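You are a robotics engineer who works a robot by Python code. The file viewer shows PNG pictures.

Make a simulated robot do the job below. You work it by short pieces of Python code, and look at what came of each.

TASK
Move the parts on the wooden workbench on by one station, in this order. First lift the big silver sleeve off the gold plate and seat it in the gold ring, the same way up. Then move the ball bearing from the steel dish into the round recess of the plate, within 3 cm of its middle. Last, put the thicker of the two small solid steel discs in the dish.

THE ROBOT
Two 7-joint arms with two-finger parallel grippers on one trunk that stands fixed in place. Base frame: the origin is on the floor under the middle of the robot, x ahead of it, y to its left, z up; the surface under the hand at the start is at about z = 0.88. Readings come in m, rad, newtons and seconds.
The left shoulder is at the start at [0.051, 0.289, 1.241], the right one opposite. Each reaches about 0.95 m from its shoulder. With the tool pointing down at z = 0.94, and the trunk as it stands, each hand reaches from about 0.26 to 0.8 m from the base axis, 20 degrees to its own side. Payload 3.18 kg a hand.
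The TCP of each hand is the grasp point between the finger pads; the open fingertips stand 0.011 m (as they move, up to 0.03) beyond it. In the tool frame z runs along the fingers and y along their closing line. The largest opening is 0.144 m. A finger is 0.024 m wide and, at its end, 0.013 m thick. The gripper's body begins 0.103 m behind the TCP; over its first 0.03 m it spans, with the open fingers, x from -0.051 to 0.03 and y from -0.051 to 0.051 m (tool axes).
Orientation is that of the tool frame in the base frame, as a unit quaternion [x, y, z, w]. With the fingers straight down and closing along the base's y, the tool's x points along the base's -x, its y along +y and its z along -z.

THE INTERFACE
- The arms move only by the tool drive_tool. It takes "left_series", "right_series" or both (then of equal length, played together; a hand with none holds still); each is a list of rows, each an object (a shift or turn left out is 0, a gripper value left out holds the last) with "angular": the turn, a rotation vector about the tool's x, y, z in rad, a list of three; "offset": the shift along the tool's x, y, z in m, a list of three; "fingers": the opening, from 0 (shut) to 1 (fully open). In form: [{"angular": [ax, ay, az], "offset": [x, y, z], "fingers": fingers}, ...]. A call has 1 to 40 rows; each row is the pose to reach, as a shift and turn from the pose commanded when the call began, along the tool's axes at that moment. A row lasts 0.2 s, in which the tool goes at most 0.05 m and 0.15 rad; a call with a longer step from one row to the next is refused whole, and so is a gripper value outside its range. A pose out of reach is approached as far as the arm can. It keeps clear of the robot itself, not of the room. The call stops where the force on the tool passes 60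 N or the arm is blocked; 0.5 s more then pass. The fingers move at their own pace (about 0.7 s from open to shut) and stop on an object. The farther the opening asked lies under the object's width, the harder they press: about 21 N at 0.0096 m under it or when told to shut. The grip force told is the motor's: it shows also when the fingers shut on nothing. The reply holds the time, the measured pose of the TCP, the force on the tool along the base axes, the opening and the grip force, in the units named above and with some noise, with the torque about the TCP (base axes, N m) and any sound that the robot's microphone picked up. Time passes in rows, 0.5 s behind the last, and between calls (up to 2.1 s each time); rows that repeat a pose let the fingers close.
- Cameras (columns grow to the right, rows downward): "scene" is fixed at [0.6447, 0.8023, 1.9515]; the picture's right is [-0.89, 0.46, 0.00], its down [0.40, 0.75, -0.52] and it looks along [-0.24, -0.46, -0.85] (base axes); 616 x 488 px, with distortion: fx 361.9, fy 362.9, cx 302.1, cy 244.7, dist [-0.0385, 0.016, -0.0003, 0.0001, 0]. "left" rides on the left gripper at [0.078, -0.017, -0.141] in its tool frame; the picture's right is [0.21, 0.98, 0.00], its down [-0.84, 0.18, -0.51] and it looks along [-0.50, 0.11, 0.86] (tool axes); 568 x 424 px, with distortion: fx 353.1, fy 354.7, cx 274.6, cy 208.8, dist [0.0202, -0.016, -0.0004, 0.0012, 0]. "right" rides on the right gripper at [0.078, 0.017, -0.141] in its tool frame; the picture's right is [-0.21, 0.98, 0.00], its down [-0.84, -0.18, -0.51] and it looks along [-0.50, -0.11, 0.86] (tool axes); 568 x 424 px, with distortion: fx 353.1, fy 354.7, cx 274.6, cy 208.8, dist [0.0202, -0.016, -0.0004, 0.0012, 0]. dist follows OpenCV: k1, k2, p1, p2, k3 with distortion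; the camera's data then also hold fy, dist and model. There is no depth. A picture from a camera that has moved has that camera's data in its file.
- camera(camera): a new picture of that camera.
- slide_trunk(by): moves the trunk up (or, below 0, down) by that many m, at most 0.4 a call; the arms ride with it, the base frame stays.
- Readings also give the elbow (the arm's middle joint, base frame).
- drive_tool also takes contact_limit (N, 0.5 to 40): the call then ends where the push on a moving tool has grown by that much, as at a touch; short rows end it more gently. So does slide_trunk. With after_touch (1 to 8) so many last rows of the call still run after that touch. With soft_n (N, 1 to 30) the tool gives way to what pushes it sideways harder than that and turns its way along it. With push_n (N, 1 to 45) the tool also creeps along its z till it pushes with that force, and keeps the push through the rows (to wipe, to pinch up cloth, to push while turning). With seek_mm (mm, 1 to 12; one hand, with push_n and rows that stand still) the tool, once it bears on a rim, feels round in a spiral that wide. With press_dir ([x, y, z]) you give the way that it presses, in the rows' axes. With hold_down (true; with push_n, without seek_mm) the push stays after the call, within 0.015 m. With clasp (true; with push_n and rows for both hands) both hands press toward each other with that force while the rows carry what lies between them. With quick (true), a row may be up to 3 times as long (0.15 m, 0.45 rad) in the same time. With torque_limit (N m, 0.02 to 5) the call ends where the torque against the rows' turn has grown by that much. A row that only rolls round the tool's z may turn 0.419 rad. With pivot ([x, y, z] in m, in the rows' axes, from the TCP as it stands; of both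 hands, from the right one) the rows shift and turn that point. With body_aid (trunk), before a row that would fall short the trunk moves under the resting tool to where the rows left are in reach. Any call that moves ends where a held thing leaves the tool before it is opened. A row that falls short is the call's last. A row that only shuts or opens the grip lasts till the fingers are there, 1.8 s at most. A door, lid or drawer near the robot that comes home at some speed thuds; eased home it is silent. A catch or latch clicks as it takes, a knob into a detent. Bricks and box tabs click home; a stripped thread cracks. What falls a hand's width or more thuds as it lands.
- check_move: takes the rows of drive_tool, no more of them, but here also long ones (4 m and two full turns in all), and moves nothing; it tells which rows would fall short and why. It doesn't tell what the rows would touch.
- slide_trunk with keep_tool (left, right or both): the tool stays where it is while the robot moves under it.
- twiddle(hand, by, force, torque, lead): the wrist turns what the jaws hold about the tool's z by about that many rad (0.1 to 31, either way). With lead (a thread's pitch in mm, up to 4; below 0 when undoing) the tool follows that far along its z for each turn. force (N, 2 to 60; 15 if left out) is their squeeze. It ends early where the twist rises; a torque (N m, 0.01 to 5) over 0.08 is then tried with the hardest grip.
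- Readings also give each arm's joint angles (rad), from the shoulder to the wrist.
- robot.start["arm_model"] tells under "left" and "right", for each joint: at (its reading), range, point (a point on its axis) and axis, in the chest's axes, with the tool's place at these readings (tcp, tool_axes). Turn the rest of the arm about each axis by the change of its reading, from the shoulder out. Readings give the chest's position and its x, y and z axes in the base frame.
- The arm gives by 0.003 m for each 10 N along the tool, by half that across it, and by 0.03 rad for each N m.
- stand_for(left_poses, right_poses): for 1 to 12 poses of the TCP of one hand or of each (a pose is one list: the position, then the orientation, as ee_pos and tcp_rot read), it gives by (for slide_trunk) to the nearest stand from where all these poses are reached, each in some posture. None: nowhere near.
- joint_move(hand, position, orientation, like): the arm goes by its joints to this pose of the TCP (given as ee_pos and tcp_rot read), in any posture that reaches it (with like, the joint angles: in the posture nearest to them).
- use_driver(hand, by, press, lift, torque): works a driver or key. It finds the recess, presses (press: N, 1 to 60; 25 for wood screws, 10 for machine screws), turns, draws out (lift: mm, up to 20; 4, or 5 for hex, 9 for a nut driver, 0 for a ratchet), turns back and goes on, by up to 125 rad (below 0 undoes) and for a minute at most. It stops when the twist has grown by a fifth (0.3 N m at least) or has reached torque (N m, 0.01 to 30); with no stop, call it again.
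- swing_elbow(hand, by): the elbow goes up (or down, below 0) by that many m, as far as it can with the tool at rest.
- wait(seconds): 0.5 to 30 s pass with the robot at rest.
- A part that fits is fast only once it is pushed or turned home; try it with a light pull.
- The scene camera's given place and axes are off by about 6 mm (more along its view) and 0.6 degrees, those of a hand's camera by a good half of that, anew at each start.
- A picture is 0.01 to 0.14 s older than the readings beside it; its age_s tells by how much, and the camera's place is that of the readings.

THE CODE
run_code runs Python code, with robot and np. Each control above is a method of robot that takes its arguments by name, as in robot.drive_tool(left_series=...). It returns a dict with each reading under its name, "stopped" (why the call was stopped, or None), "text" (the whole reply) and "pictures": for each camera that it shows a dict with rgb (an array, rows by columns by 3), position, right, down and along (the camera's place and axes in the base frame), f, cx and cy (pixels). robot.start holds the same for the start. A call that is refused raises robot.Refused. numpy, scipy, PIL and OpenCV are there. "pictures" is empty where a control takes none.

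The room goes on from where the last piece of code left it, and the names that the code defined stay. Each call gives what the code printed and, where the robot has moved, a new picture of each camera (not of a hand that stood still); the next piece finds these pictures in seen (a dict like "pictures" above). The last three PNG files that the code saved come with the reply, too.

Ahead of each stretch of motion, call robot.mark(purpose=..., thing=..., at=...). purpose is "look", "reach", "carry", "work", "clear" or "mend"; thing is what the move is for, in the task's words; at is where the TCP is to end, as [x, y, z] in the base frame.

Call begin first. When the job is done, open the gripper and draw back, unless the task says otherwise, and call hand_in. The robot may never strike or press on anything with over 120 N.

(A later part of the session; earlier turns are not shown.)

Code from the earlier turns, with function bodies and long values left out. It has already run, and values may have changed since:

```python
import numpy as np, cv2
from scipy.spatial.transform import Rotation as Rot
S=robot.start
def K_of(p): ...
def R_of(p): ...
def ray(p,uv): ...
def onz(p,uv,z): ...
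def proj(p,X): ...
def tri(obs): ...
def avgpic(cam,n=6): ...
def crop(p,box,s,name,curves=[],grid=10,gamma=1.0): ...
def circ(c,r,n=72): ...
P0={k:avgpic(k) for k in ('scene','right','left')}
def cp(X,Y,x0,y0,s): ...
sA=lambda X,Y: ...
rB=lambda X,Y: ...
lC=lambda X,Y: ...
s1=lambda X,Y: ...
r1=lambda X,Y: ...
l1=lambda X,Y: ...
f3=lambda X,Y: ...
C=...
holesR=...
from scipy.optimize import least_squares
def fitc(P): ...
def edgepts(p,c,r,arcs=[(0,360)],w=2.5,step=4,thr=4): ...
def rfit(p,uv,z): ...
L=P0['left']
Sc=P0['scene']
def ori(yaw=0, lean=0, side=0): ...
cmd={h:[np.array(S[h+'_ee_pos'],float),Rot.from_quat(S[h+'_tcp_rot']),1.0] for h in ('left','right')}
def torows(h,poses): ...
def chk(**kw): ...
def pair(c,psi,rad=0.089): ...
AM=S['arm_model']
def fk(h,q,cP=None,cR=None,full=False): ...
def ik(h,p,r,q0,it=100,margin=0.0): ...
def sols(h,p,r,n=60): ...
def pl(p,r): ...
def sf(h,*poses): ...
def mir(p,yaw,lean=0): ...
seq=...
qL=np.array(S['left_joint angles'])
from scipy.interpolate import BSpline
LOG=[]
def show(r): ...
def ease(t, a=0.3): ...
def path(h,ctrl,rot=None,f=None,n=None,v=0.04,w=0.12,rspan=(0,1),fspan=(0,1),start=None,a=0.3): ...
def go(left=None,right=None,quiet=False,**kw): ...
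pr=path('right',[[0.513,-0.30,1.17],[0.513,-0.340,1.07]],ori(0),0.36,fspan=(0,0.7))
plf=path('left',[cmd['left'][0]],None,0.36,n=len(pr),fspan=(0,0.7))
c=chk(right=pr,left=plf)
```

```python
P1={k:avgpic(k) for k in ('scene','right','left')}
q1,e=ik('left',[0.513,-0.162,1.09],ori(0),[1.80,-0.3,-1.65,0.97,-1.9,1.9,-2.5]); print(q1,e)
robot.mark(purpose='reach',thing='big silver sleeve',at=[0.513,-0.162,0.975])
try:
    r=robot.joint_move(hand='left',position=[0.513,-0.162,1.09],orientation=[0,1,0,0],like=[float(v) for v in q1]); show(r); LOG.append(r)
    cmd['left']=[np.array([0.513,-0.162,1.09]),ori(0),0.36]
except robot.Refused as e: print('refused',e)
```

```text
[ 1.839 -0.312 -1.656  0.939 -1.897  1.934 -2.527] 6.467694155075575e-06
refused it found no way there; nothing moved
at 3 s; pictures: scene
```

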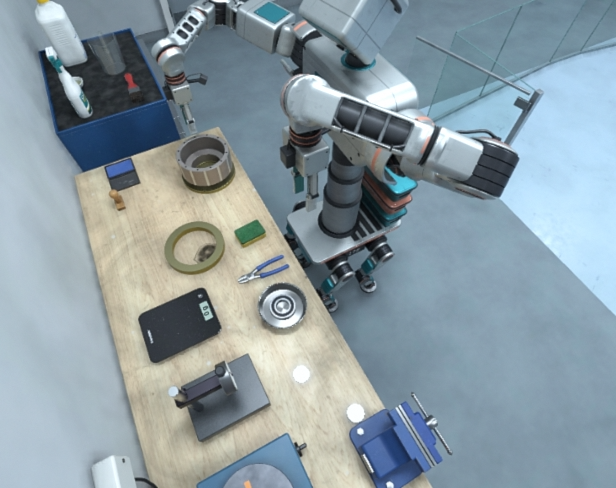

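```python
qL=np.array(LOG[-1]['left_joint angles'])
def corridor(q0,q1):
    X=np.array([fk('left',q0+(q1-q0)*t)[0] for t in np.linspace(0,1,21)])
    a,b=X[0],X[-1]; d=b-a; t=np.clip((X-a)@d/(d@d),0,1)
    return np.linalg.norm(X-(a+t[:,None]*d),axis=1).max(), min(a[2],b[2])-X[:,2].min(), np.linalg.norm(np.diff(X,axis=0),axis=1).sum()
for tgt in ([0.513,-0.162,1.09],[0.513,-0.14,1.09],[0.5,-0.1,1.1],[0.5,-0.05,1.1],[0.5,0.0,1.1],[0.48,0.1,1.12]):
    for seed in ([1.6,-0.3,-1.3,0.97,-2.5,2.2,-2.7],[1.80,-0.3,-1.65,0.97,-1.9,1.9,-2.5],[2.0,-0.3,-2.0,0.97,-1.4,1.6,-2.45],[2.2,-0.3,-2.4,0.97,-1.0,1.4,-2.45],[2.3,-0.3,-2.55,1.1,-0.7,1.3,-2.45]):
        q1,e=ik('left',tgt,ori(0),seed)
        if e<2e-4: print(tgt,q1,np.round(corridor(qL,q1),3))
```

```text
[0.513, -0.162, 1.09] [ 1.632 -0.329 -1.31   0.939 -2.484  2.258 -2.692] [0.289 0.055 1.078]
[0.513, -0.162, 1.09] [ 1.839 -0.312 -1.656  0.939 -1.897  1.934 -2.527] [0.245 0.009 0.991]
[0.513, -0.162, 1.09] [ 2.034 -0.359 -1.99   0.939 -1.383  1.686 -2.51 ] [0.209 0.002 0.938]
[0.513, -0.14, 1.09] [ 1.619 -0.255 -1.309  1.047 -2.484  2.276 -2.67 ] [0.278 0.049 1.034]
[0.513, -0.14, 1.09] [ 1.838 -0.235 -1.649  1.047 -1.901  1.924 -2.491] [0.234 0.002 0.949]
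[0.513, -0.14, 1.09] [ 2.05  -0.287 -1.983  1.047 -1.385  1.65  -2.472] [0.197 0.    0.904]
[0.513, -0.14, 1.09] [ 2.217 -0.385 -2.271  1.047 -0.943  1.482 -2.564] [0.166 0.006 0.912]
[0.5, -0.1, 1.1] [ 1.614 -0.124 -1.297  1.255 -2.477  2.328 -2.623] [0.252 0.039 0.946]
[0.5, -0.1, 1.1] [ 1.856 -0.098 -1.627  1.255 -1.9    1.923 -2.418] [0.21  0.    0.869]
[0.5, -0.1, 1.1] [ 2.101 -0.154 -1.965  1.255 -1.385  1.599 -2.395] [0.172 0.    0.837]
[0.5, -0.1, 1.1] [ 2.297 -0.268 -2.252  1.255 -0.933  1.397 -2.506] [0.141 0.001 0.865]
[0.5, -0.1, 1.1] [ 2.386 -0.348 -2.396  1.255 -0.695  1.331 -2.608] [0.126 0.007 0.895]
[0.5, -0.05, 1.1] [ 1.598  0.016 -1.29   1.416 -2.466  2.351 -2.617] [0.236 0.031 0.866]
[0.5, -0.05, 1.1] [ 1.857  0.045 -1.625  1.416 -1.904  1.916 -2.397] [0.196 0.    0.794]
[0.5, -0.05, 1.1] [ 2.125 -0.018 -1.977  1.416 -1.397  1.557 -2.369] [0.161 0.    0.774]
[0.5, -0.05, 1.1] [ 2.336 -0.149 -2.27   1.416 -0.944  1.326 -2.49 ] [0.132 0.001 0.818]
[0.5, -0.05, 1.1] [ 2.43  -0.239 -2.413  1.416 -0.7    1.25  -2.604] [0.118 0.007 0.858]
[0.5, 0.0, 1.1] [ 1.587  0.149 -1.283  1.547 -2.451  2.368 -2.628] [0.224 0.024 0.794]
[0.5, 0.0, 1.1] [ 1.861  0.181 -1.629  1.547 -1.905  1.912 -2.4  ] [0.187 0.    0.727]
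[0.5, 0.0, 1.1] [ 2.149  0.109 -1.998  1.547 -1.411  1.53  -2.368] [0.153 0.    0.716]
[0.5, 0.0, 1.1] [ 2.371 -0.037 -2.302  1.547 -0.96   1.275 -2.494] [0.126 0.003 0.775]
[0.5, 0.0, 1.1] [ 2.467 -0.135 -2.445  1.547 -0.715  1.189 -2.614] [0.127 0.009 0.822]
[0.48, 0.1, 1.12] [ 1.605  0.417 -1.246  1.793 -2.394  2.428 -2.673] [0.196 0.017 0.646]
[0.48, 0.1, 1.12] [ 1.913  0.455 -1.626  1.793 -1.888  1.948 -2.443] [0.166 0.    0.59 ]
[0.48, 0.1, 1.12] [ 2.246  0.372 -2.041  1.793 -1.433  1.536 -2.407] [0.14  0.    0.596]
[0.48, 0.1, 1.12] [ 2.495  0.195 -2.374  1.793 -1.     1.242 -2.537] [0.116 0.006 0.677]
[0.48, 0.1, 1.12] [ 2.593  0.078 -2.52   1.793 -0.759  1.137 -2.666] [0.137 0.014 0.735]
at 3 s; pictures: none, as the robot has not moved
```

```python
tgt=[0.505,-0.11,1.10]
q1,e=ik('left',tgt,ori(0),[2.0,-0.3,-2.0,0.97,-1.4,1.6,-2.45]); print(q1,e,corridor(qL,q1))
robot.mark(purpose='reach',thing='big silver sleeve',at=[0.513,-0.162,0.975])
try:
    r=robot.joint_move(hand='left',position=tgt,orientation=[0,1,0,0],like=[float(v) for v in q1]); show(r); LOG.append(r)
    cmd['left']=[np.array(tgt),ori(0),0.36]
except robot.Refused as e: print('refused',e)
```

```text
[ 2.091 -0.187 -1.969  1.197 -1.384  1.617 -2.422] 1.3350711600110145e-06 (np.float64(0.17828582786815253), np.float64(0.0), np.float64(0.8528812771805472))
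refused it found no way there; nothing moved
at 3 s; pictures: scene
```

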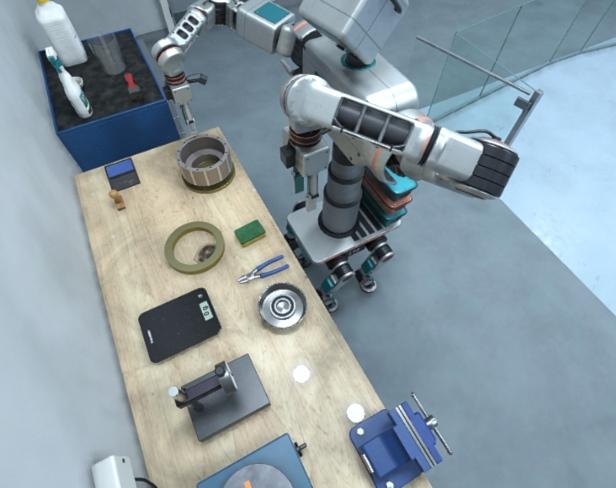

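```python
def tryjm(tgt,q1,rot):
    try:
        r=robot.joint_move(hand='left',position=[float(v) for v in tgt],orientation=[float(v) for v in rot.as_quat()],like=[float(v) for v in q1]); show(r); LOG.append(r)
        cmd['left']=[np.array(tgt,float),rot,cmd['left'][2]]; return True
    except robot.Refused as e: print('refused',tgt,e); return False
done=False
for tgt in ([0.5,-0.06,1.10],[0.5,0.0,1.10],[0.48,0.1,1.12]):
    for seed in ([2.0,-0.3,-2.0,0.97,-1.4,1.6,-2.45],[2.2,-0.3,-2.4,0.97,-1.0,1.4,-2.45],[1.80,-0.3,-1.65,0.97,-1.9,1.9,-2.5]):
        q1,e=ik('left',tgt,ori(0),seed)
        if e<2e-4 and tryjm(tgt,q1,ori(0)): done=True;break
    if done: break
```

```text
refused [0.5, -0.06, 1.1] it found no way there; nothing moved
refused [0.5, -0.06, 1.1] it found no way there; nothing moved
refused [0.5, -0.06, 1.1] it found no way there; nothing moved
refused [0.5, 0.0, 1.1] it found no way there; nothing moved
refused [0.5, 0.0, 1.1] it found no way there; nothing moved
refused [0.5, 0.0, 1.1] it found no way there; nothing moved
refused [0.48, 0.1, 1.12] it found no way there; nothing moved
refused [0.48, 0.1, 1.12] it found no way there; nothing moved
refused [0.48, 0.1, 1.12] it found no way there; nothing moved
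at 3 s; pictures: scene
```

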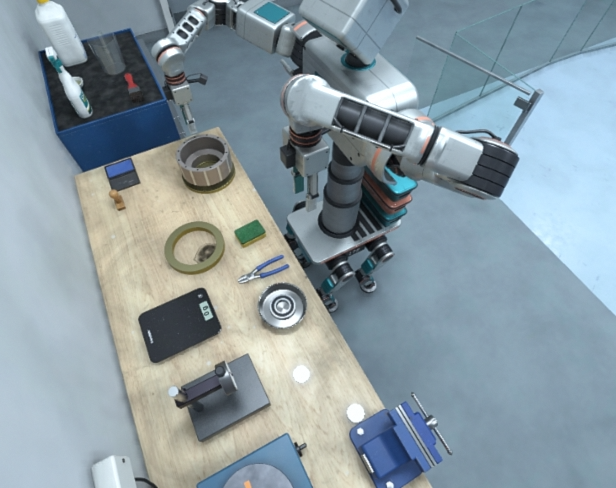

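```python
for tgt in ([0.42,0.25,1.2],[0.42,0.2,1.15],[0.45,0.12,1.12],[0.45,0.3,1.12]):
    for yw in (0,20): print(tgt,yw,end=' '); chk(left=[(tgt,ori(yw),None)])
tgt=[0.505,-0.11,1.10]
try:
    r=robot.joint_move(hand='left',position=tgt,orientation=[0,1,0,0]); show(r); LOG.append(r)
    cmd['left']=[np.array(tgt),ori(0),0.36]
except robot.Refused as e: print('refused',e)
```

```text
[0.42, 0.25, 1.2] 0 every row is in reach
[0.42, 0.25, 1.2] 20 every row is in reach
[0.42, 0.2, 1.15] 0 every row is in reach
[0.42, 0.2, 1.15] 20 every row is in reach
[0.45, 0.12, 1.12] 0 left hand would fall short: row 1 (row 1: joint 1, 2 at its end (1 is at the shoulder); short by 0.027 m and 0.0 rad; another posture of the arm reaches the last pose; with body_aid the robot looks for a place from which the rows are in reach)
[0.45, 0.12, 1.12] 20 left hand would fall short: row 1 (row 1: joint 1, 2 at its end (1 is at the shoulder); short by 0.027 m and 0.035 rad; another posture of the arm reaches the last pose; with body_aid the robot looks for a place from which the rows are in reach)
[0.45, 0.3, 1.12] 0 every row is in reach
[0.45, 0.3, 1.12] 20 every row is in reach
refused it found no way there; nothing moved
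at 3 s; pictures: scene
```

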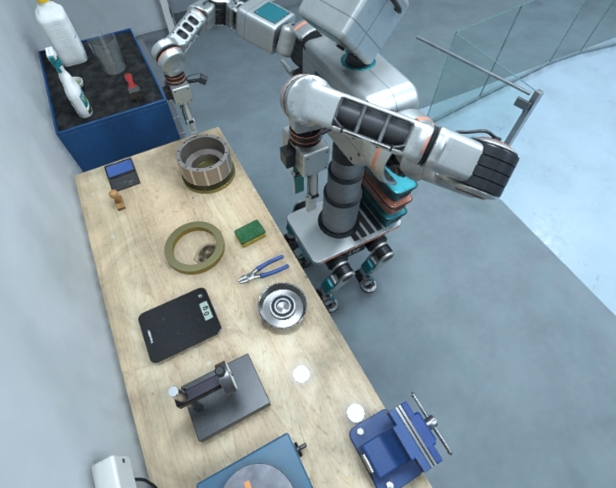

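```python
qE,e=ik('left',[0.5,-0.06,1.11],ori(0),[2.0,-0.3,-2.0,0.97,-1.4,1.6,-2.45]); print(qE)
for t in (0.9,0.8,0.7,0.6,0.5,0.42,0.36):
    q=qL+(qE-qL)*t; P,Q=fk('left',q); print(t,q,P,Q.apply([0,0,1]),np.round(corridor(qL,q),3))
    if tryjm(P,q,Q): break
```

```text
[ 2.135 -0.045 -1.968  1.376 -1.388  1.584 -2.389]
0.9 [ 1.889  0.186 -1.68   1.433 -1.399  1.636 -2.449] [ 0.475 -0.057  1.127] [-0.249 -0.298 -0.921] [0.16  0.    0.748]
refused [ 0.475 -0.057  1.127] it found no way there; nothing moved
0.8 [ 1.643  0.417 -1.393  1.491 -1.41   1.687 -2.51 ] [ 0.486 -0.009  1.154] [-0.358 -0.559 -0.748] [0.16  0.    0.691]
refused [ 0.486 -0.009  1.154] it found no way there; nothing moved
0.7 [ 1.397  0.647 -1.105  1.548 -1.421  1.738 -2.571] [0.51  0.081 1.167] [-0.321 -0.751 -0.577] [0.16  0.003 0.597]
time: 7.8
left_ee_pos: [0.5089, 0.079, 1.1676]
left_tcp_rot: [-0.072, 0.885, -0.406, -0.216]
left_wrist_force: [0.3, 0.7, 0.3]
left_torque: [0.0, 0.01, 0.03]
left_grip_width: 0.0512
left_grasp_force: 0.1
left_joint angles: [1.398, 0.641, -1.101, 1.545, -1.426, 1.745, -2.571]
left_elbow: [0.3575, 0.4839, 1.2001]
right_ee_pos: [0.512, -0.3406, 1.0703]
right_tcp_rot: [0.0, 1.0, 0.001, 0.001]
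right_wrist_force: [0.2, 0.2, 0.4]
right_torque: [-0.02, 0.04, -0.02]
right_grip_width: 0.0526
right_grasp_force: 0.1
right_joint angles: [1.932, 0.979, -1.81, 1.859, -1.983, 1.911, -2.902]
right_elbow: [0.2664, -0.5734, 1.3133]
trunk travel left (down, up): [-0.32, 0.05]
chest position: [0.0302, 0.0003, 1.2399]
chest axes: [[1.0, 0.0, -0.003], [0.0, 1.0, 0.0001], [0.003, -0.0001, 1.0]]
at 8 s; pictures: scene, left
```

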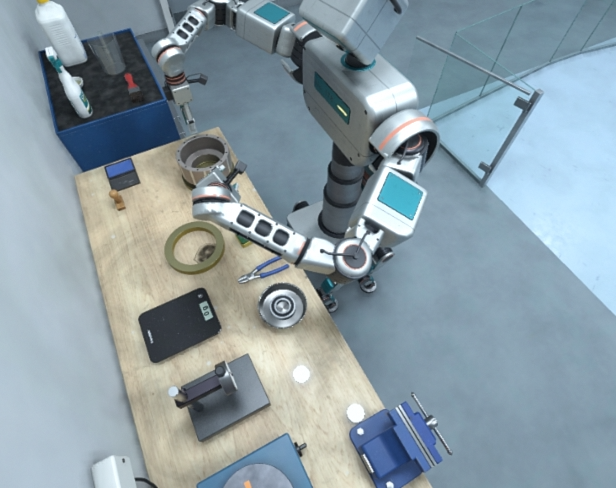

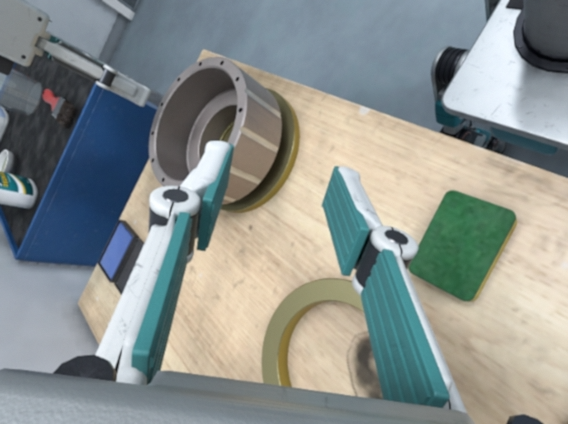

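```python
P2={k:avgpic(k) for k in ('left',)}
for ps0,ps1 in ((0,0),(0,4)):
    W=[pair(c,ps) for c,ps in (([0.513,-0.251,1.06],ps0),([0.513,-0.251,0.975],ps0),([0.513,-0.251,1.02],ps0),([0.672,0.061,1.02],ps1),([0.672,0.061,0.955],ps1),([0.672,0.061,1.05],ps1))]
    print(ps0,ps1); chk(left=[w[0] for w in W],right=[w[1] for w in W])
c=np.array([0.513,-0.251])
mod=lambda c:[circ([*c,0.995],0.09,12),circ([*c,0.995],0.099),circ([*c,0.995],0.081),circ([*c,0.93],0.0565),circ([*c,0.92],0.099),circ([*c,0.885],0.1055)]
crop(P2['left'],(130,40,320,230),6,'a.png',mod(c))
crop(P1['right'],(240,0,568,260),4,'b.png',mod(c))
crop(P1['scene'],(165,125,245,205),14,'c.png',mod(c))
```

```text
0 0
every row is in reach
0 4
right hand would fall short: row 4, 6 (row 4: joint 7 at its end (1 is at the shoulder); short by 0.006 m and 0.0 rad; another posture of the arm reaches the last pose; with body_aid the robot looks for a place from which the rows are in reach)
at 8 s; pictures: scene, a.png, b.png, c.png
```

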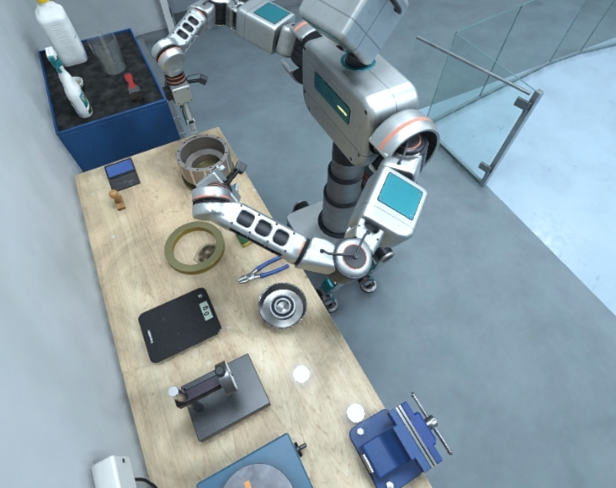

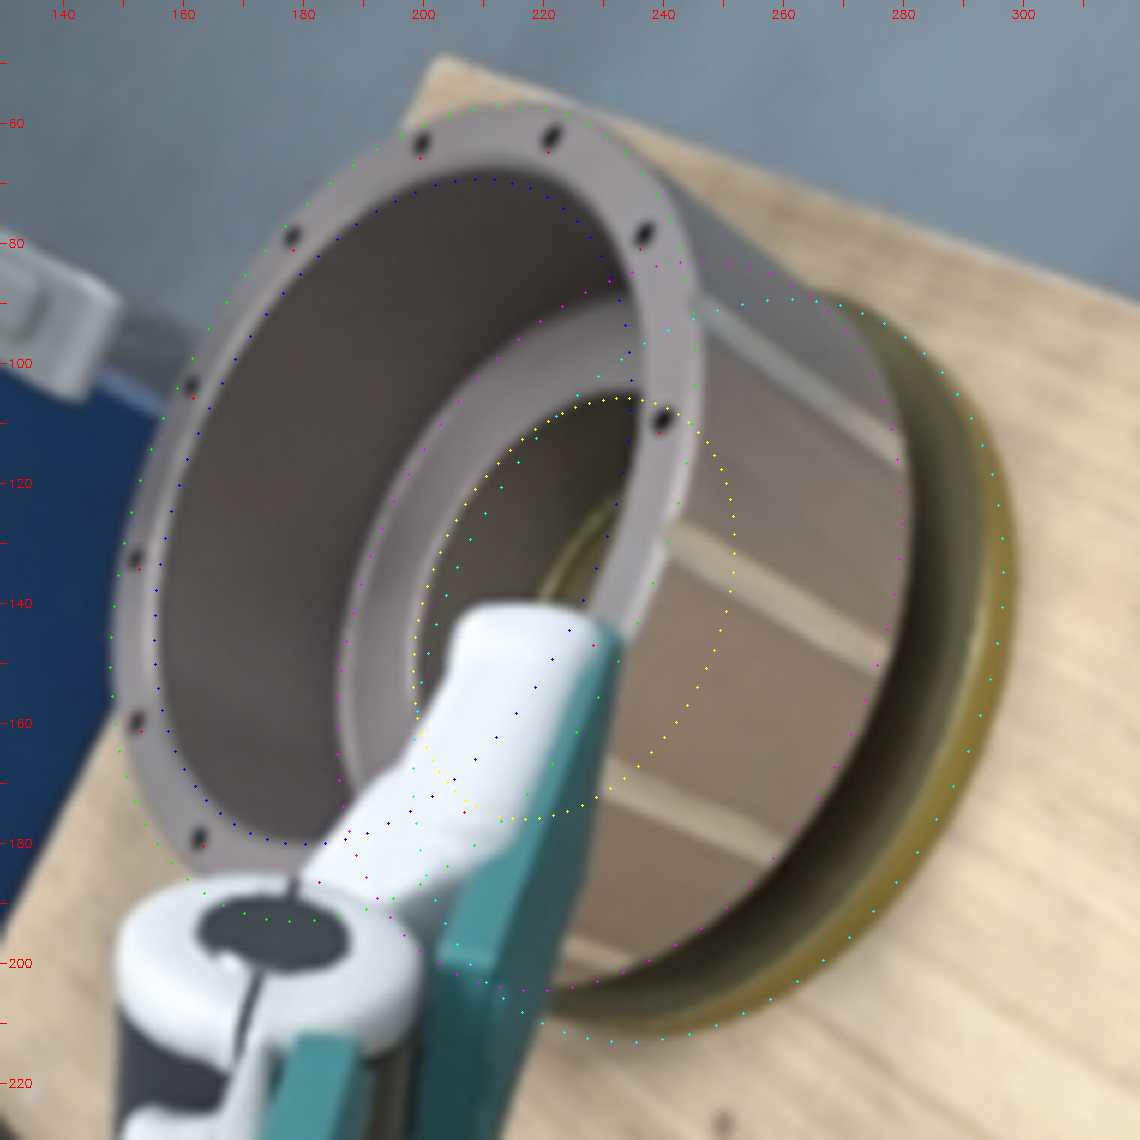

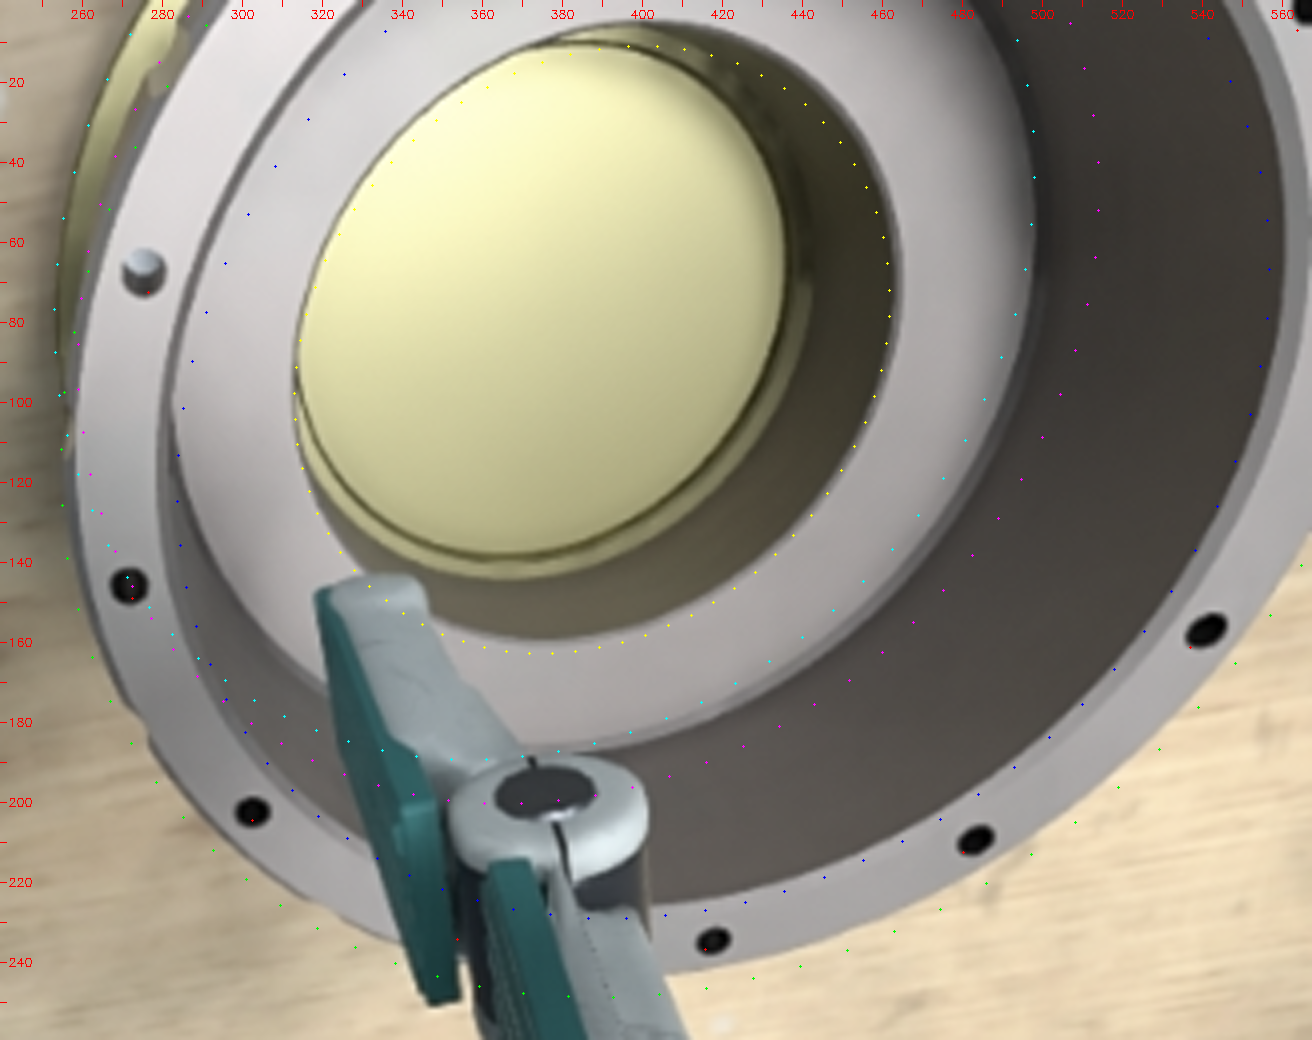

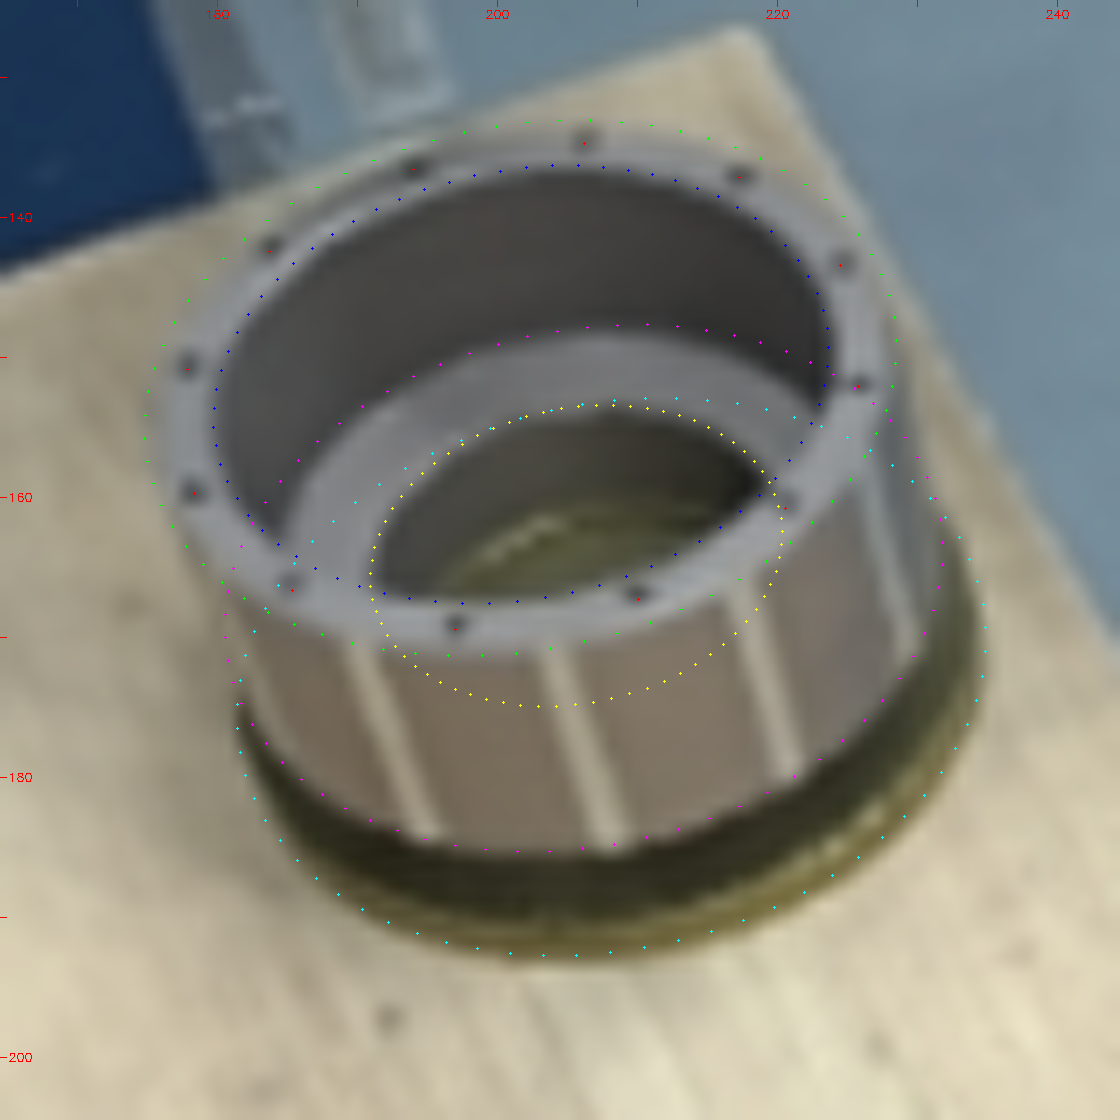

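```python
VIEWS={'s0':('scene',P0['scene']),'s1':('scene',P1['scene']),'r0':('right',P0['right']),'r1':('right',P1['right']),'l0':('left',P0['left']),'l1':('left',P1['left']),'l2':('left',P2['left'])}
def corr(p,d):
    Rm=R_of(p); q=dict(p); q['position']=p['position']+Rm@d[:3]; R2=Rm@Rot.from_rotvec(d[3:]).as_matrix()
    q['right'],q['down'],q['along']=R2.T; return q
def blob(p,uv,rad):
    g=p['rgb'].astype(float).mean(2); u,v=uv
    for _ in range(3):
        yy,xx=np.mgrid[int(v)-8:int(v)+10,int(u)-8:int(u)+10]
        ok=(xx>=0)&(yy>=0)&(xx<g.shape[1])&(yy<g.shape[0])&((xx-u)**2+(yy-v)**2<=rad**2)
        xx,yy=xx[ok],yy[ok]; val=g[yy,xx]; w=np.clip((val.min()+np.percentile(val,80))/2-val,0,None)
        u,v=(w*xx).sum()/w.sum(),(w*yy).sum()/w.sum()
    return np.array([u,v])
HO={'r0':[blob(P0['right'],u,5) for u in holesR[1:]],
    'r1':[cp(144,272,240,0,4)]+[blob(P1['right'],cp(*q,240,0,4),7) for q in [(129,585),(253,812),(713,941),(976,840),(1206,630)]],
    'l2':[blob(P2['left'],cp(*q,130,40,6),3) for q in [(552,136),(421,143),(292,236),(191,386),(135,559),(137,722),(199,838),(644,234),(661,420)]],
    's1':[cp(*q,165,125,14) for q in [(586,140),(415,168),(271,246),(189,367),(194,493),(292,583),(457,626),(638,594),(788,503),(860,383),(844,262),(740,175)]]}
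PT={k:{{'scene':'s0','right':'r0','left':'l0'}[c]:uv for c,uv in o.items()} for k,o in C.items()}
PT['spot4']['l2']=cp(724,1124,130,40,6)
PT['corner2']={'l2':cp(437,52,130,40,6),'s1':cp(745,22,165,125,14)}
ONTABLE={'stain','spot1','spot2','spot3','spot4','spot5'}
ED=[]  # (view, circle name, uv)
rc=[0.672,0.060,0.901]
for v,arcsO,arcsI in (('r0',[(-180,70),(125,180)],[(0,360)]),('l1',[(-250,50)],[(0,360)]),('s0',[(0,360)],[(0,360)]),('l2',[(-160,-45)],[(-160,-40)])):
    p=VIEWS[v][1]
    for nm,rr,arcs in (('ringO',0.0998,arcsO),('ringI',0.0757,arcsI)):
        cc=list(rc); 
        if v[0]=='l': cc[0]-=0.002
        uv=edgepts(p,cc,rr,arcs,w=1.5 if v[0]=='s' else 2.2,step=6); ED.append((v,nm,uv)); print(v,nm,rfit(p,uv,0.901))
def bundle(verbose=True):
    cams=['scene','right','left']; vs=list(VIEWS); pk=list(PT)
    X0=[tri([(VIEWS[v][1],uv) for v,uv in PT[k].items()])[0] for k in pk]
    x0=np.r_[np.zeros(18+6*len(vs)),0.513,-0.251,0.995,0.09,0.0,0.672,0.06,0.901,0.1,0.0757,0.88,np.ravel(X0)]
    o=18+6*len(vs)
    def unpack(x):
        D={c:x[6*i:6*i+6] for i,c in enumerate(cams)}
        V={v:corr(VIEWS[v][1],D[VIEWS[v][0]]+(x[18+6*i:24+6*i] if v[0]!='s' else 0)) for i,v in enumerate(vs)}
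        return D,V
    idx={}
    for v,uvs in HO.items():
        P=onz(VIEWS[v][1],uvs,0.995); idx[v]=np.round(np.arctan2(P[:,1]+0.251,P[:,0]-0.513)/(np.pi/6))
    def res(x):
        D,V=unpack(x); r=[]
        r+=[D['scene']/np.r_[.004,.004,.008,[.007]*3],D['right']/np.r_[.002,.002,.004,[.004]*3],D['left']/np.r_[.002,.002,.004,[.004]*3]]
        r.append(x[18:o]/np.tile(np.r_[[.0004]*3,[.0012]*3],len(vs)))
        sx,sy,sz,hr,ph,rx,ry,rz,ro,ri,tz=x[o:o+11]
        for v,uvs in HO.items():
            a=idx[v]*np.pi/6+ph; r.append((proj(V[v],np.c_[sx+hr*np.cos(a),sy+hr*np.sin(a),0*a+sz])-np.array(uvs)).ravel()/0.35)
        for v,nm,uv in ED:
            P=onz(V[v],uv,rz); dist=np.linalg.norm(P-V[v]['position'],axis=1)
            r.append((np.hypot(P[:,0]-rx,P[:,1]-ry)-(ro if nm=='ringO' else ri))/dist*355/1.0)
        for i,k in enumerate(pk):
            X=x[o+11+3*i:o+14+3*i]
            for v,uv in PT[k].items(): r.append((proj(V[v],X)[0]-np.array(uv))/(1.5 if 'corner' in k else 0.5))
            if k in ONTABLE: r.append([(X[2]-tz)/0.0002])
        return np.concatenate(r)
    s=least_squares(res,x0,loss='soft_l1',x_scale=0.001)
    D,V=unpack(s.x); sd=np.sqrt(np.diag(np.linalg.inv(s.jac.T@s.jac)))
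    if verbose:
        print('cost',s.cost,len(s.fun))
        for c in D: print(c,D[c]*1000)
        for n,a,b in zip('sx sy sz hr ph rx ry rz ro ri tz'.split(),s.x[o:],sd[o:]): print(n,round(a,4),round(b,4))
        for i,k in enumerate(pk): print(k,[round(float(t),4) for t in s.x[o+11+3*i:o+14+3*i]])
    return D,V,s.x[o:o+11]
D,V,M=bundle()
```

```text
r0 ringO (array([0.672, 0.061]), np.float64(0.1007), np.float64(0.0003), 44)
r0 ringI (array([0.671, 0.061]), np.float64(0.0758), np.float64(0.0008), 60)
l1 ringO (array([0.671, 0.059]), np.float64(0.1016), np.float64(0.0002), 35)
l1 ringI (array([0.671, 0.059]), np.float64(0.0755), np.float64(0.0008), 53)
s0 ringO (array([0.673, 0.058]), np.float64(0.1005), np.float64(0.0007), 54)
s0 ringI (array([0.673, 0.059]), np.float64(0.0747), np.float64(0.0006), 46)
l2 ringO (array([0.673, 0.062]), np.float64(0.1022), np.float64(0.0002), 20)
l2 ringI (array([0.674, 0.063]), np.float64(0.0783), np.float64(0.0001), 14)
cost 40.738562067528676 584
scene [ 1.613  0.974 -3.439  1.376  1.089 -1.636]
right [ 0.762  0.078  0.138  0.42  -3.057  4.939]
left [-0.765 -0.277  1.612  0.611  0.677 -2.404]
sx 0.5106 0.0017
sy -0.2504 0.0016
sz 0.997 0.0015
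hr 0.0902 0.0002
ph -0.0007 0.0021
rx 0.6707 0.0019
ry 0.0601 0.0014
rz 0.9025 0.002
ro 0.1005 0.0004
ri 0.0754 0.0003
tz 0.8785 0.0022
stain [0.6908, 0.0981, 0.8785]
spot1 [0.6862, 0.2967, 0.8785]
spot2 [0.6732, 0.376, 0.8785]
spot3 [0.7654, 0.4496, 0.8785]
spot4 [0.6076, -0.1641, 0.8785]
spot5 [0.9183, -0.1263, 0.8785]
corner [0.9914, -0.4924, 0.8831]
zero [0.7175, 0.3107, 0.8967]
pivot [0.549, 0.2511, 0.8911]
disc1 [0.5401, 0.6023, 0.8845]
disc2 [0.4576, 0.762, 0.8936]
bear [0.4998, 0.402, 0.9099]
bolt [0.4729, 0.8061, 0.9027]
corner2 [0.3806, -0.4916, 0.8831]
at 8 s; pictures: none, as the robot has not moved
```

```python
def toolpt(p,tp,tr,uv,y):
    o=tr.inv().apply(p['position']-tp); d=tr.inv().apply(ray(p,uv)[0]); return o+d*(y-o[1])/d[1]
tp,tr=np.array(S['right_ee_pos']),Rot.from_quat(S['right_tcp_rot'])
np.set_printoptions(precision=4)
for q in [(1279,428),(1279,566),(1497,611),(1470,778)]: print('open +',toolpt(V['r0'],tp,tr,f3(*q),0.0718))
for q in [(372,612),(428,722),(178,852),(272,982)]: print('open -',toolpt(V['r0'],tp,tr,f3(*q),-0.0718))
tp,tr=np.array(LOG[0]['right_ee_pos']),Rot.from_quat(LOG[0]['right_tcp_rot'])
for q in [(316,594),(400,800),(428,1003)]: print('half +',toolpt(V['r1'],tp,tr,cp(*q,240,0,4),0.0263))
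sc=np.array([0.511,-0.2505]); rg=np.array([0.671,0.060])
def cat(*a): return [x for y in a for x in y]
def hold(pose,n,f=None): return [(pose[0],pose[1],pose[2] if f is None else f)]*n
for ps1 in (0,-4,-8):
    gl,gr=pair([*sc,0.978],0,0.0895)
    pL=path('left',[[0.511,-0.15,1.13],[*gl[0][:2],1.06],gl[0]],ori(0),0.36,rspan=(0,0.68),v=0.03,w=0.11)
    pR=path('right',[gr[0]],ori(0),0.36,n=7); pR=hold(cmd['right'],len(pL)-7)+pR
    W=[pair(c,ps,0.0895) for c,ps in (([*sc,1.02],0),([*(sc+rg)/2,1.02],ps1/2),([*rg,1.02],ps1),([*rg,0.955],ps1),([*rg,1.05],ps1))]
    print(len(pL),ps1); chk(left=pL+[w[0] for w in W],right=pR+[w[1] for w in W])
for p,r_,f in pL: print(p,r_.apply([0,0,1]))
```

```text
open + [0.0131 0.0718 0.0046]
open + [-0.0097  0.0718  0.0045]
open + [ 0.0156  0.0718 -0.0525]
open + [-0.0064  0.0718 -0.0512]
open - [ 0.0108 -0.0718  0.009 ]
open - [-0.0119 -0.0718  0.0092]
open - [ 0.0128 -0.0718 -0.0497]
open - [-0.0098 -0.0718 -0.0493]
half + [0.0156 0.0263 0.0189]
half + [ 0.0287  0.0263 -0.0545]
half + [ 0.0099  0.0263 -0.0535]
19 0
every row is in reach
19 -4
left hand would fall short: row 24 (row 24: joint 7 at its end (1 is at the shoulder); short by 0.028 m and 0.0 rad; another posture of the arm reaches the last pose; with body_aid the robot looks for a place from which the rows are in reach)
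19 -8
left hand would fall short: row 22, 23, 24 (row 22: joint 7 at its end (1 is at the shoulder); short by 0.031 m and 0.017 rad; another posture of the arm reaches the last pose; with body_aid the robot looks for a place from which the rows are in reach)
[0.5097 0.0773 1.1664] [-0.3203 -0.7508 -0.5777]
[0.5098 0.0675 1.1648] [-0.3181 -0.7426 -0.5894]
[0.5098 0.052  1.1622] [-0.3094 -0.7124 -0.6298]
[0.51   0.0319 1.1587] [-0.292  -0.6578 -0.6943]
[0.5101 0.0089 1.1545] [-0.2677 -0.5887 -0.7627]
[ 0.5102 -0.0154  1.1497] [-0.2376 -0.51   -0.8267]
[ 0.5104 -0.0397  1.1445] [-0.2031 -0.4259 -0.8817]
[ 0.5105 -0.0638  1.1387] [-0.1647 -0.3377 -0.9267]
[ 0.5106 -0.0878  1.1322] [-0.1228 -0.2464 -0.9614]
[ 0.5108 -0.1115  1.1246] [-0.0779 -0.1531 -0.9851]
[ 0.5109 -0.1343  1.115 ] [-0.0309 -0.0595 -0.9978]
[ 0.511  -0.1537  1.0998] [-0.0008 -0.0015 -1.    ]
[ 0.511  -0.1578  1.0755] [-0. -0. -1.]
[ 0.511  -0.1595  1.0508] [-0. -0. -1.]
[ 0.511  -0.1604  1.0274] [-0. -0. -1.]
[ 0.511  -0.1608  1.0071] [-0. -0. -1.]
[ 0.511  -0.161   0.9913] [-0. -0. -1.]
[ 0.511  -0.161   0.9814] [-0. -0. -1.]
[ 0.511 -0.161  0.978] [-0. -0. -1.]
at 8 s; pictures: scene
```

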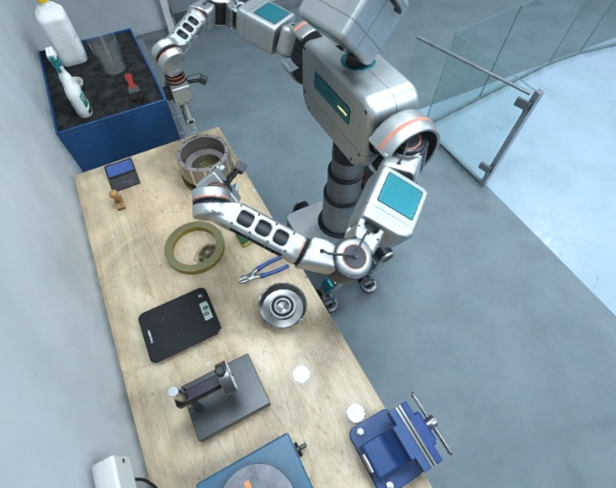

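```python
def pair2(c,dl=0,lean=0,rad=0.0895):
    c=np.array(c,float); s,co=np.sin(np.radians(dl)),np.cos(np.radians(dl))
    return (c+rad*np.array([-s,co,0]),ori(dl,lean),None),(c+rad*np.array([-s,-co,0]),ori(-dl,lean),None)
def best(h,pose):
    rgs=np.array(AM[h]['range']); b=None
    for j3 in np.arange(-2.3,-1.2,0.15):
        q,e=ik(h,pose[0],pose[1],[1.8-(j3+1.65)*0.55,0.1,j3,1.0,-1.9-(j3+1.65)*1.5,1.9+(j3+1.65)*0.8,-2.7])
        m=np.minimum(q-rgs[:,0],rgs[:,1]-q).min()
        if e<2e-4 and (b is None or m>b[0]): b=(round(m,3),q.round(2))
    return b
for dl,lean in ((0,0),(4,0),(0,8),(3,8)):
    print(dl,lean)
    for c in ([*sc,1.02],[*rg,1.02],[*rg,0.96]):
        a,b=pair2(c,dl,lean); print('  ',best('left',a),best('right',b))
    gl,gr=pair2([*sc,0.978],dl,lean)
    pL=path('left',[[0.511,-0.15,1.13],[*gl[0][:2],1.06],gl[0]],gl[1],0.36,rspan=(0,0.68),v=0.03,w=0.11)
    pR=path('right',[gr[0]],gr[1],0.36,n=7); pR=hold(cmd['right'],len(pL)-7)+pR
    W=[pair2(c,dl,lean) for c in ([*sc,1.02],[*(sc+rg)/2,1.02],[*rg,1.02],[*rg,0.955],[*rg,1.05])]
    chk(left=pL+[w[0] for w in W],right=pR+[w[1] for w in W])
```

```text
0 0
   (np.float64(0.113), array([ 1.65, -0.29, -1.59,  1.01, -2.11,  1.92, -2.47])) (np.float64(0.247), array([ 2.2 ,  0.87, -2.32,  1.88, -1.68,  1.47, -2.75]))
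   (np.float64(0.08), array([ 1.9 ,  0.21, -2.15,  1.06, -1.49,  1.57, -2.92])) (np.float64(0.079), array([ 1.77, -0.06, -1.97,  0.76, -1.66,  1.74, -2.92]))
   (np.float64(0.135), array([ 1.81,  0.2 , -2.16,  1.06, -1.51,  1.47, -2.87])) (np.float64(0.132), array([ 1.74, -0.09, -2.14,  0.76, -1.47,  1.56, -2.87]))
every row is in reach
4 0
   (np.float64(0.12), array([ 1.64, -0.28, -1.58,  1.04, -2.12,  1.93, -2.38])) (np.float64(0.3), array([ 2.04,  0.95, -2.09,  1.9 , -1.85,  1.63, -2.7 ]))
   (np.float64(0.176), array([ 1.91,  0.22, -2.15,  1.1 , -1.49,  1.56, -2.83])) (np.float64(0.186), array([ 1.78, -0.04, -1.97,  0.81, -1.67,  1.72, -2.82]))
   (np.float64(0.232), array([ 1.82,  0.22, -2.16,  1.1 , -1.51,  1.45, -2.77])) (np.float64(0.238), array([ 1.75, -0.08, -2.14,  0.81, -1.47,  1.54, -2.76]))
every row is in reach
0 8
   (np.float64(0.149), array([ 1.66, -0.25, -1.6 ,  1.17, -2.2 ,  1.86, -2.31])) (np.float64(0.353), array([ 2.07,  1.01, -2.1 ,  2.01, -1.94,  1.53, -2.65]))
   (np.float64(0.302), array([ 1.95,  0.28, -2.15,  1.26, -1.56,  1.38, -2.7 ])) (np.float64(0.337), array([ 1.89, -0.  , -2.12,  1.02, -1.52,  1.45, -2.66]))
   (np.float64(0.367), array([ 1.86,  0.27, -2.17,  1.26, -1.59,  1.28, -2.64])) (np.float64(0.389), array([ 1.8 , -0.01, -2.14,  1.02, -1.55,  1.35, -2.6 ]))
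every row is in reach
3 8
   (np.float64(0.147), array([ 1.66, -0.25, -1.6 ,  1.18, -2.21,  1.88, -2.26])) (np.float64(0.416), array([ 2.07,  1.01, -2.1 ,  2.02, -1.95,  1.54, -2.59]))
   (np.float64(0.371), array([ 1.96,  0.28, -2.16,  1.28, -1.57,  1.38, -2.63])) (np.float64(0.4), array([ 1.82,  0.04, -1.95,  1.04, -1.75,  1.56, -2.6 ]))
   (np.float64(0.419), array([ 1.76,  0.33, -1.99,  1.28, -1.81,  1.42, -2.58])) (np.float64(0.435), array([ 1.73,  0.03, -1.98,  1.04, -1.77,  1.47, -2.54]))
every row is in reach
at 8 s; pictures: scene
```

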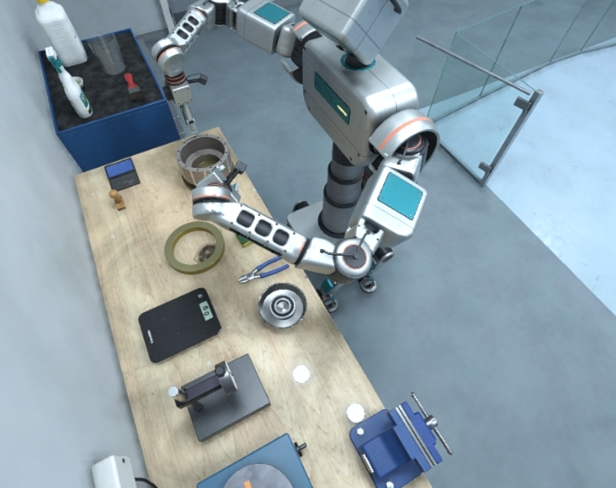

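```python
gl,gr=pair2([*sc,0.976],0,8)
pL=path('left',[[0.505,-0.15,1.13],[*gl[0][:2],1.06],gl[0]],gl[1],0.36,rspan=(0,0.68),v=0.03,w=0.11)
pR=path('right',[gr[0]],gr[1],0.36,n=7); pR=hold(cmd['right'],len(pL)-7)+pR
c=chk(left=pL,right=pR)
if 'every row' in c['text']:
    robot.mark(purpose='reach',thing='big silver sleeve',at=[float(v) for v in gl[0]])
    r=go(left=pL,right=pR)
```

```text
every row is in reach
time: 12.7
left_ee_pos: [0.5116, -0.1611, 0.9763]
left_tcp_rot: [0.0, 0.998, -0.001, 0.07]
left_wrist_force: [0.8, -0.1, -0.1]
left_torque: [0.01, 0.0, 0.01]
left_grip_width: 0.0512
left_grasp_force: 0.0
left_joint angles: [1.599, -0.257, -1.651, 1.166, -2.208, 1.782, -2.265]
left_elbow: [0.3977, 0.1647, 1.2459]
right_ee_pos: [0.511, -0.3394, 0.9753]
right_tcp_rot: [0.0, 0.998, 0.0, 0.069]
right_wrist_force: [-0.7, -0.4, 0.4]
right_torque: [-0.01, -0.01, 0.0]
right_grip_width: 0.0521
right_grasp_force: 0.0
right_joint angles: [1.74, 1.054, -1.819, 2.009, -2.142, 1.63, -2.667]
right_elbow: [0.2567, -0.5916, 1.2657]
left joints allow a turn about the tool's z of: [0.698, -1.745]
right joints allow a turn about the tool's z of: [6.109, -0.349]
trunk travel left (down, up): [-0.32, 0.05]
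chest position: [0.03, 0.0003, 1.2402]
chest axes: [[1.0, 0.0, -0.0028], [0.0, 1.0, 0.0001], [0.0028, -0.0001, 1.0]]
at 13 s; pictures: scene, right, left
```

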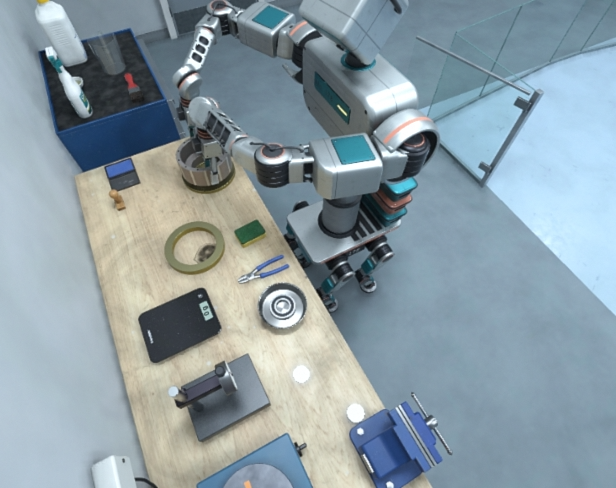

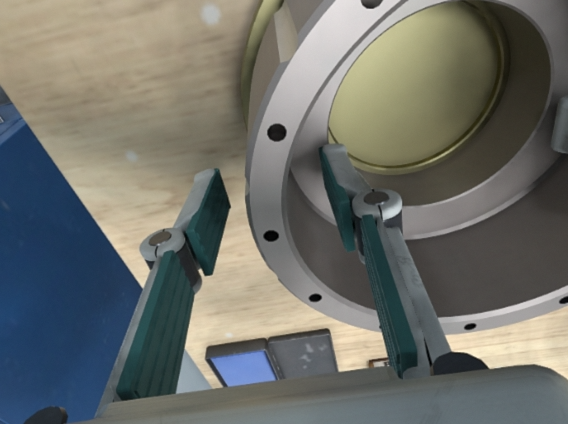

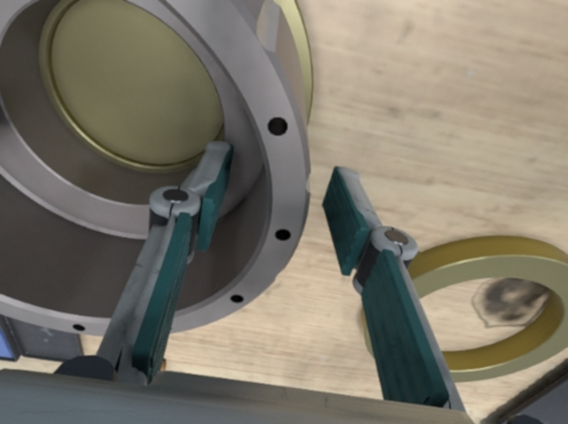

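```python
P3={k:avgpic(k) for k in ('left','right')}
VIEWS['r3']=('right',P3['right']);VIEWS['l3']=('left',P3['left'])
def blob2(p,uv,rad):
    g=p['rgb'].astype(float).mean(2); u,v=uv; k=int(rad)+2
    for _ in range(3):
        yy,xx=np.mgrid[int(v)-k:int(v)+k+1,int(u)-k:int(u)+k+1]
        ok=(xx>=0)&(yy>=0)&(xx<g.shape[1])&(yy<g.shape[0])&((xx-u)**2+(yy-v)**2<=rad**2)
        xx,yy=xx[ok],yy[ok]; val=g[yy,xx]; hi=np.percentile(val,80); w=np.clip((0.65*hi-val)/(0.2*hi),0,1)
        u,v=(w*xx).sum()/w.sum(),(w*yy).sum()/w.sum()
    return np.array([u,v])
H3={'right':[((277,132),14),((271,236),11),((315,297),9),((470,326),7)],'left':[((278,126),14),((283,235),11),((237,298),9),((79,327),7)]}
HO['r3']=[blob2(P3['right'],*a) for a in H3['right']]; HO['l3']=[blob2(P3['left'],*a) for a in H3['left']]
print(HO['r3'],HO['l3'])
D,V,M=bundle()
crop(V['l3'],(350,220,568,400),5,'a.png',[circ(M[5:8],M[8]),circ(M[5:8],M[9]),circ([*M[5:7],M[10]],M[8]),circ([*M[5:7],M[10]],M[9]),np.array([[0.6908,0.0981,0.8785]])])
```

```text
[array([276.3672, 132.1546]), array([270.714 , 235.4683]), array([314.8921, 297.454 ]), array([469.7063, 326.1858])] [array([277.1582, 125.9815]), array([282.5053, 234.3537]), array([236.5791, 298.2462]), array([ 78.4537, 327.225 ])]
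cost 46.000831153337415 612
scene [ 1.7818 -0.0495 -0.3671  1.541   0.6874 -2.0435]
right [ 1.9142  0.2407 -1.0698 -0.2135 -3.024   4.749 ]
left [-2.2418  0.4894  1.4883  1.5323  2.061  -2.2887]
sx 0.5104 0.0016
sy -0.2493 0.0016
sz 0.9982 0.0011
hr 0.0901 0.0002
ph -0.0003 0.0018
rx 0.6697 0.0017
ry 0.0608 0.0015
rz 0.9049 0.0015
ro 0.1001 0.0003
ri 0.0751 0.0002
tz 0.881 0.0018
stain [0.6897, 0.0987, 0.881]
spot1 [0.6851, 0.2965, 0.881]
spot2 [0.672, 0.3754, 0.881]
spot3 [0.7638, 0.4487, 0.881]
spot4 [0.6068, -0.1626, 0.881]
spot5 [0.9166, -0.125, 0.881]
corner [0.9895, -0.49, 0.8856]
zero [0.7161, 0.3105, 0.8993]
pivot [0.5483, 0.251, 0.8939]
disc1 [0.5394, 0.6007, 0.8872]
disc2 [0.4571, 0.7598, 0.8965]
bear [0.4994, 0.4011, 0.9122]
bolt [0.4724, 0.8037, 0.9056]
corner2 [0.38, -0.4915, 0.8834]
at 13 s; pictures: a.png
```

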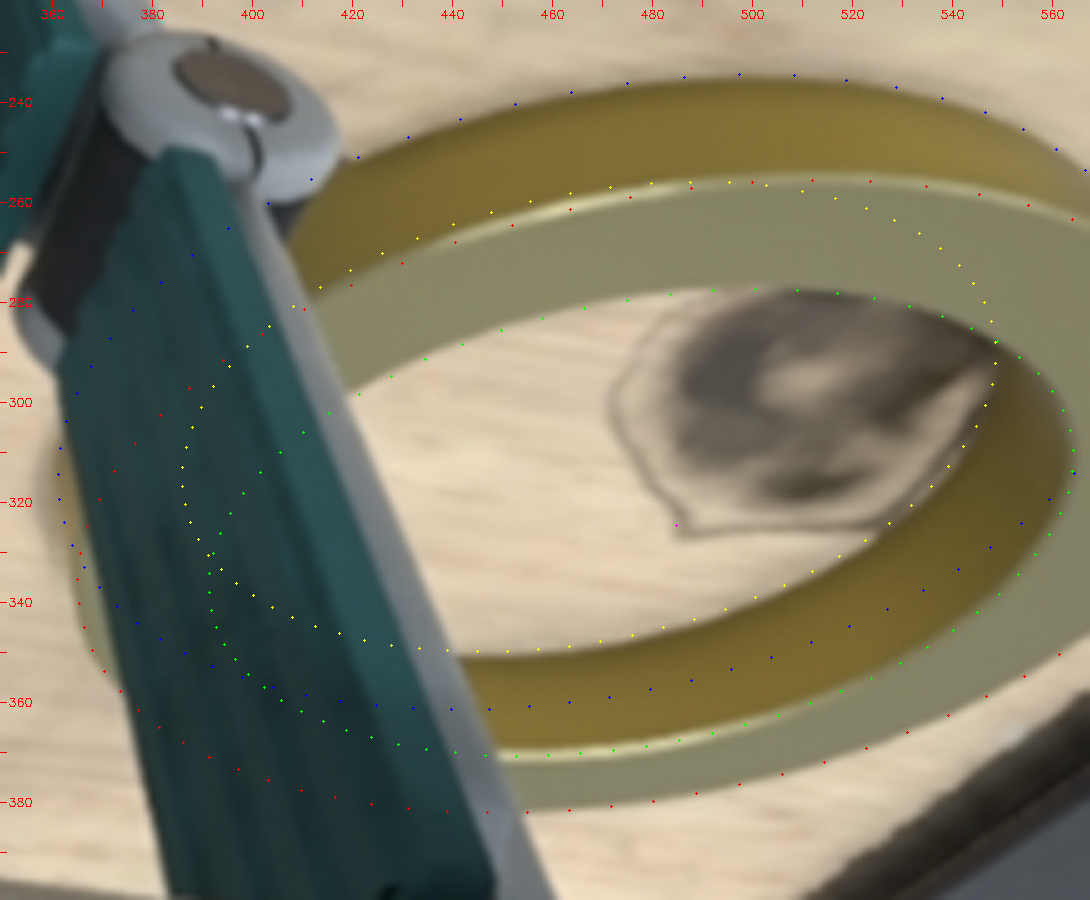

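```python
robot.mark(purpose='reach',thing='big silver sleeve',at=[float(v) for v in gl[0]])
r=go(left=hold(cmd['left'],1,0.0),right=hold(cmd['right'],1,0.0))
```

```text
time: 13.4
left_ee_pos: [0.5115, -0.1608, 0.976]
left_tcp_rot: [0.003, 0.998, 0.0, 0.071]
left_wrist_force: [-0.2, 1.0, 0.2]
left_mean force: [-0.04, 0.13, 0.01]
left_torque: [0.04, 0.01, -0.24]
left_grip_width: 0.0175
left_grasp_force: 20.8
left_joint angles: [1.599, -0.257, -1.653, 1.166, -2.208, 1.782, -2.269]
left_elbow: [0.3977, 0.1647, 1.2459]
right_ee_pos: [0.511, -0.3396, 0.9751]
right_tcp_rot: [-0.003, 0.998, -0.001, 0.069]
right_wrist_force: [-1.0, -2.1, 0.2]
right_mean force: [0.02, -0.47, 0.07]
right_torque: [-0.03, -0.04, 0.2]
right_grip_width: 0.0175
right_grasp_force: 20.8
right_joint angles: [1.74, 1.056, -1.819, 2.011, -2.143, 1.63, -2.674]
right_elbow: [0.2567, -0.5916, 1.2657]
left joints allow a turn about the tool's z of: [0.698, -1.745]
right joints allow a turn about the tool's z of: [6.109, -0.349]
trunk travel left (down, up): [-0.32, 0.05]
chest position: [0.0299, 0.0004, 1.2402]
chest axes: [[1.0, 0.0, -0.0028], [0.0, 1.0, 0.0], [0.0028, 0.0, 1.0]]
at 13 s; pictures: scene, right, left
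```

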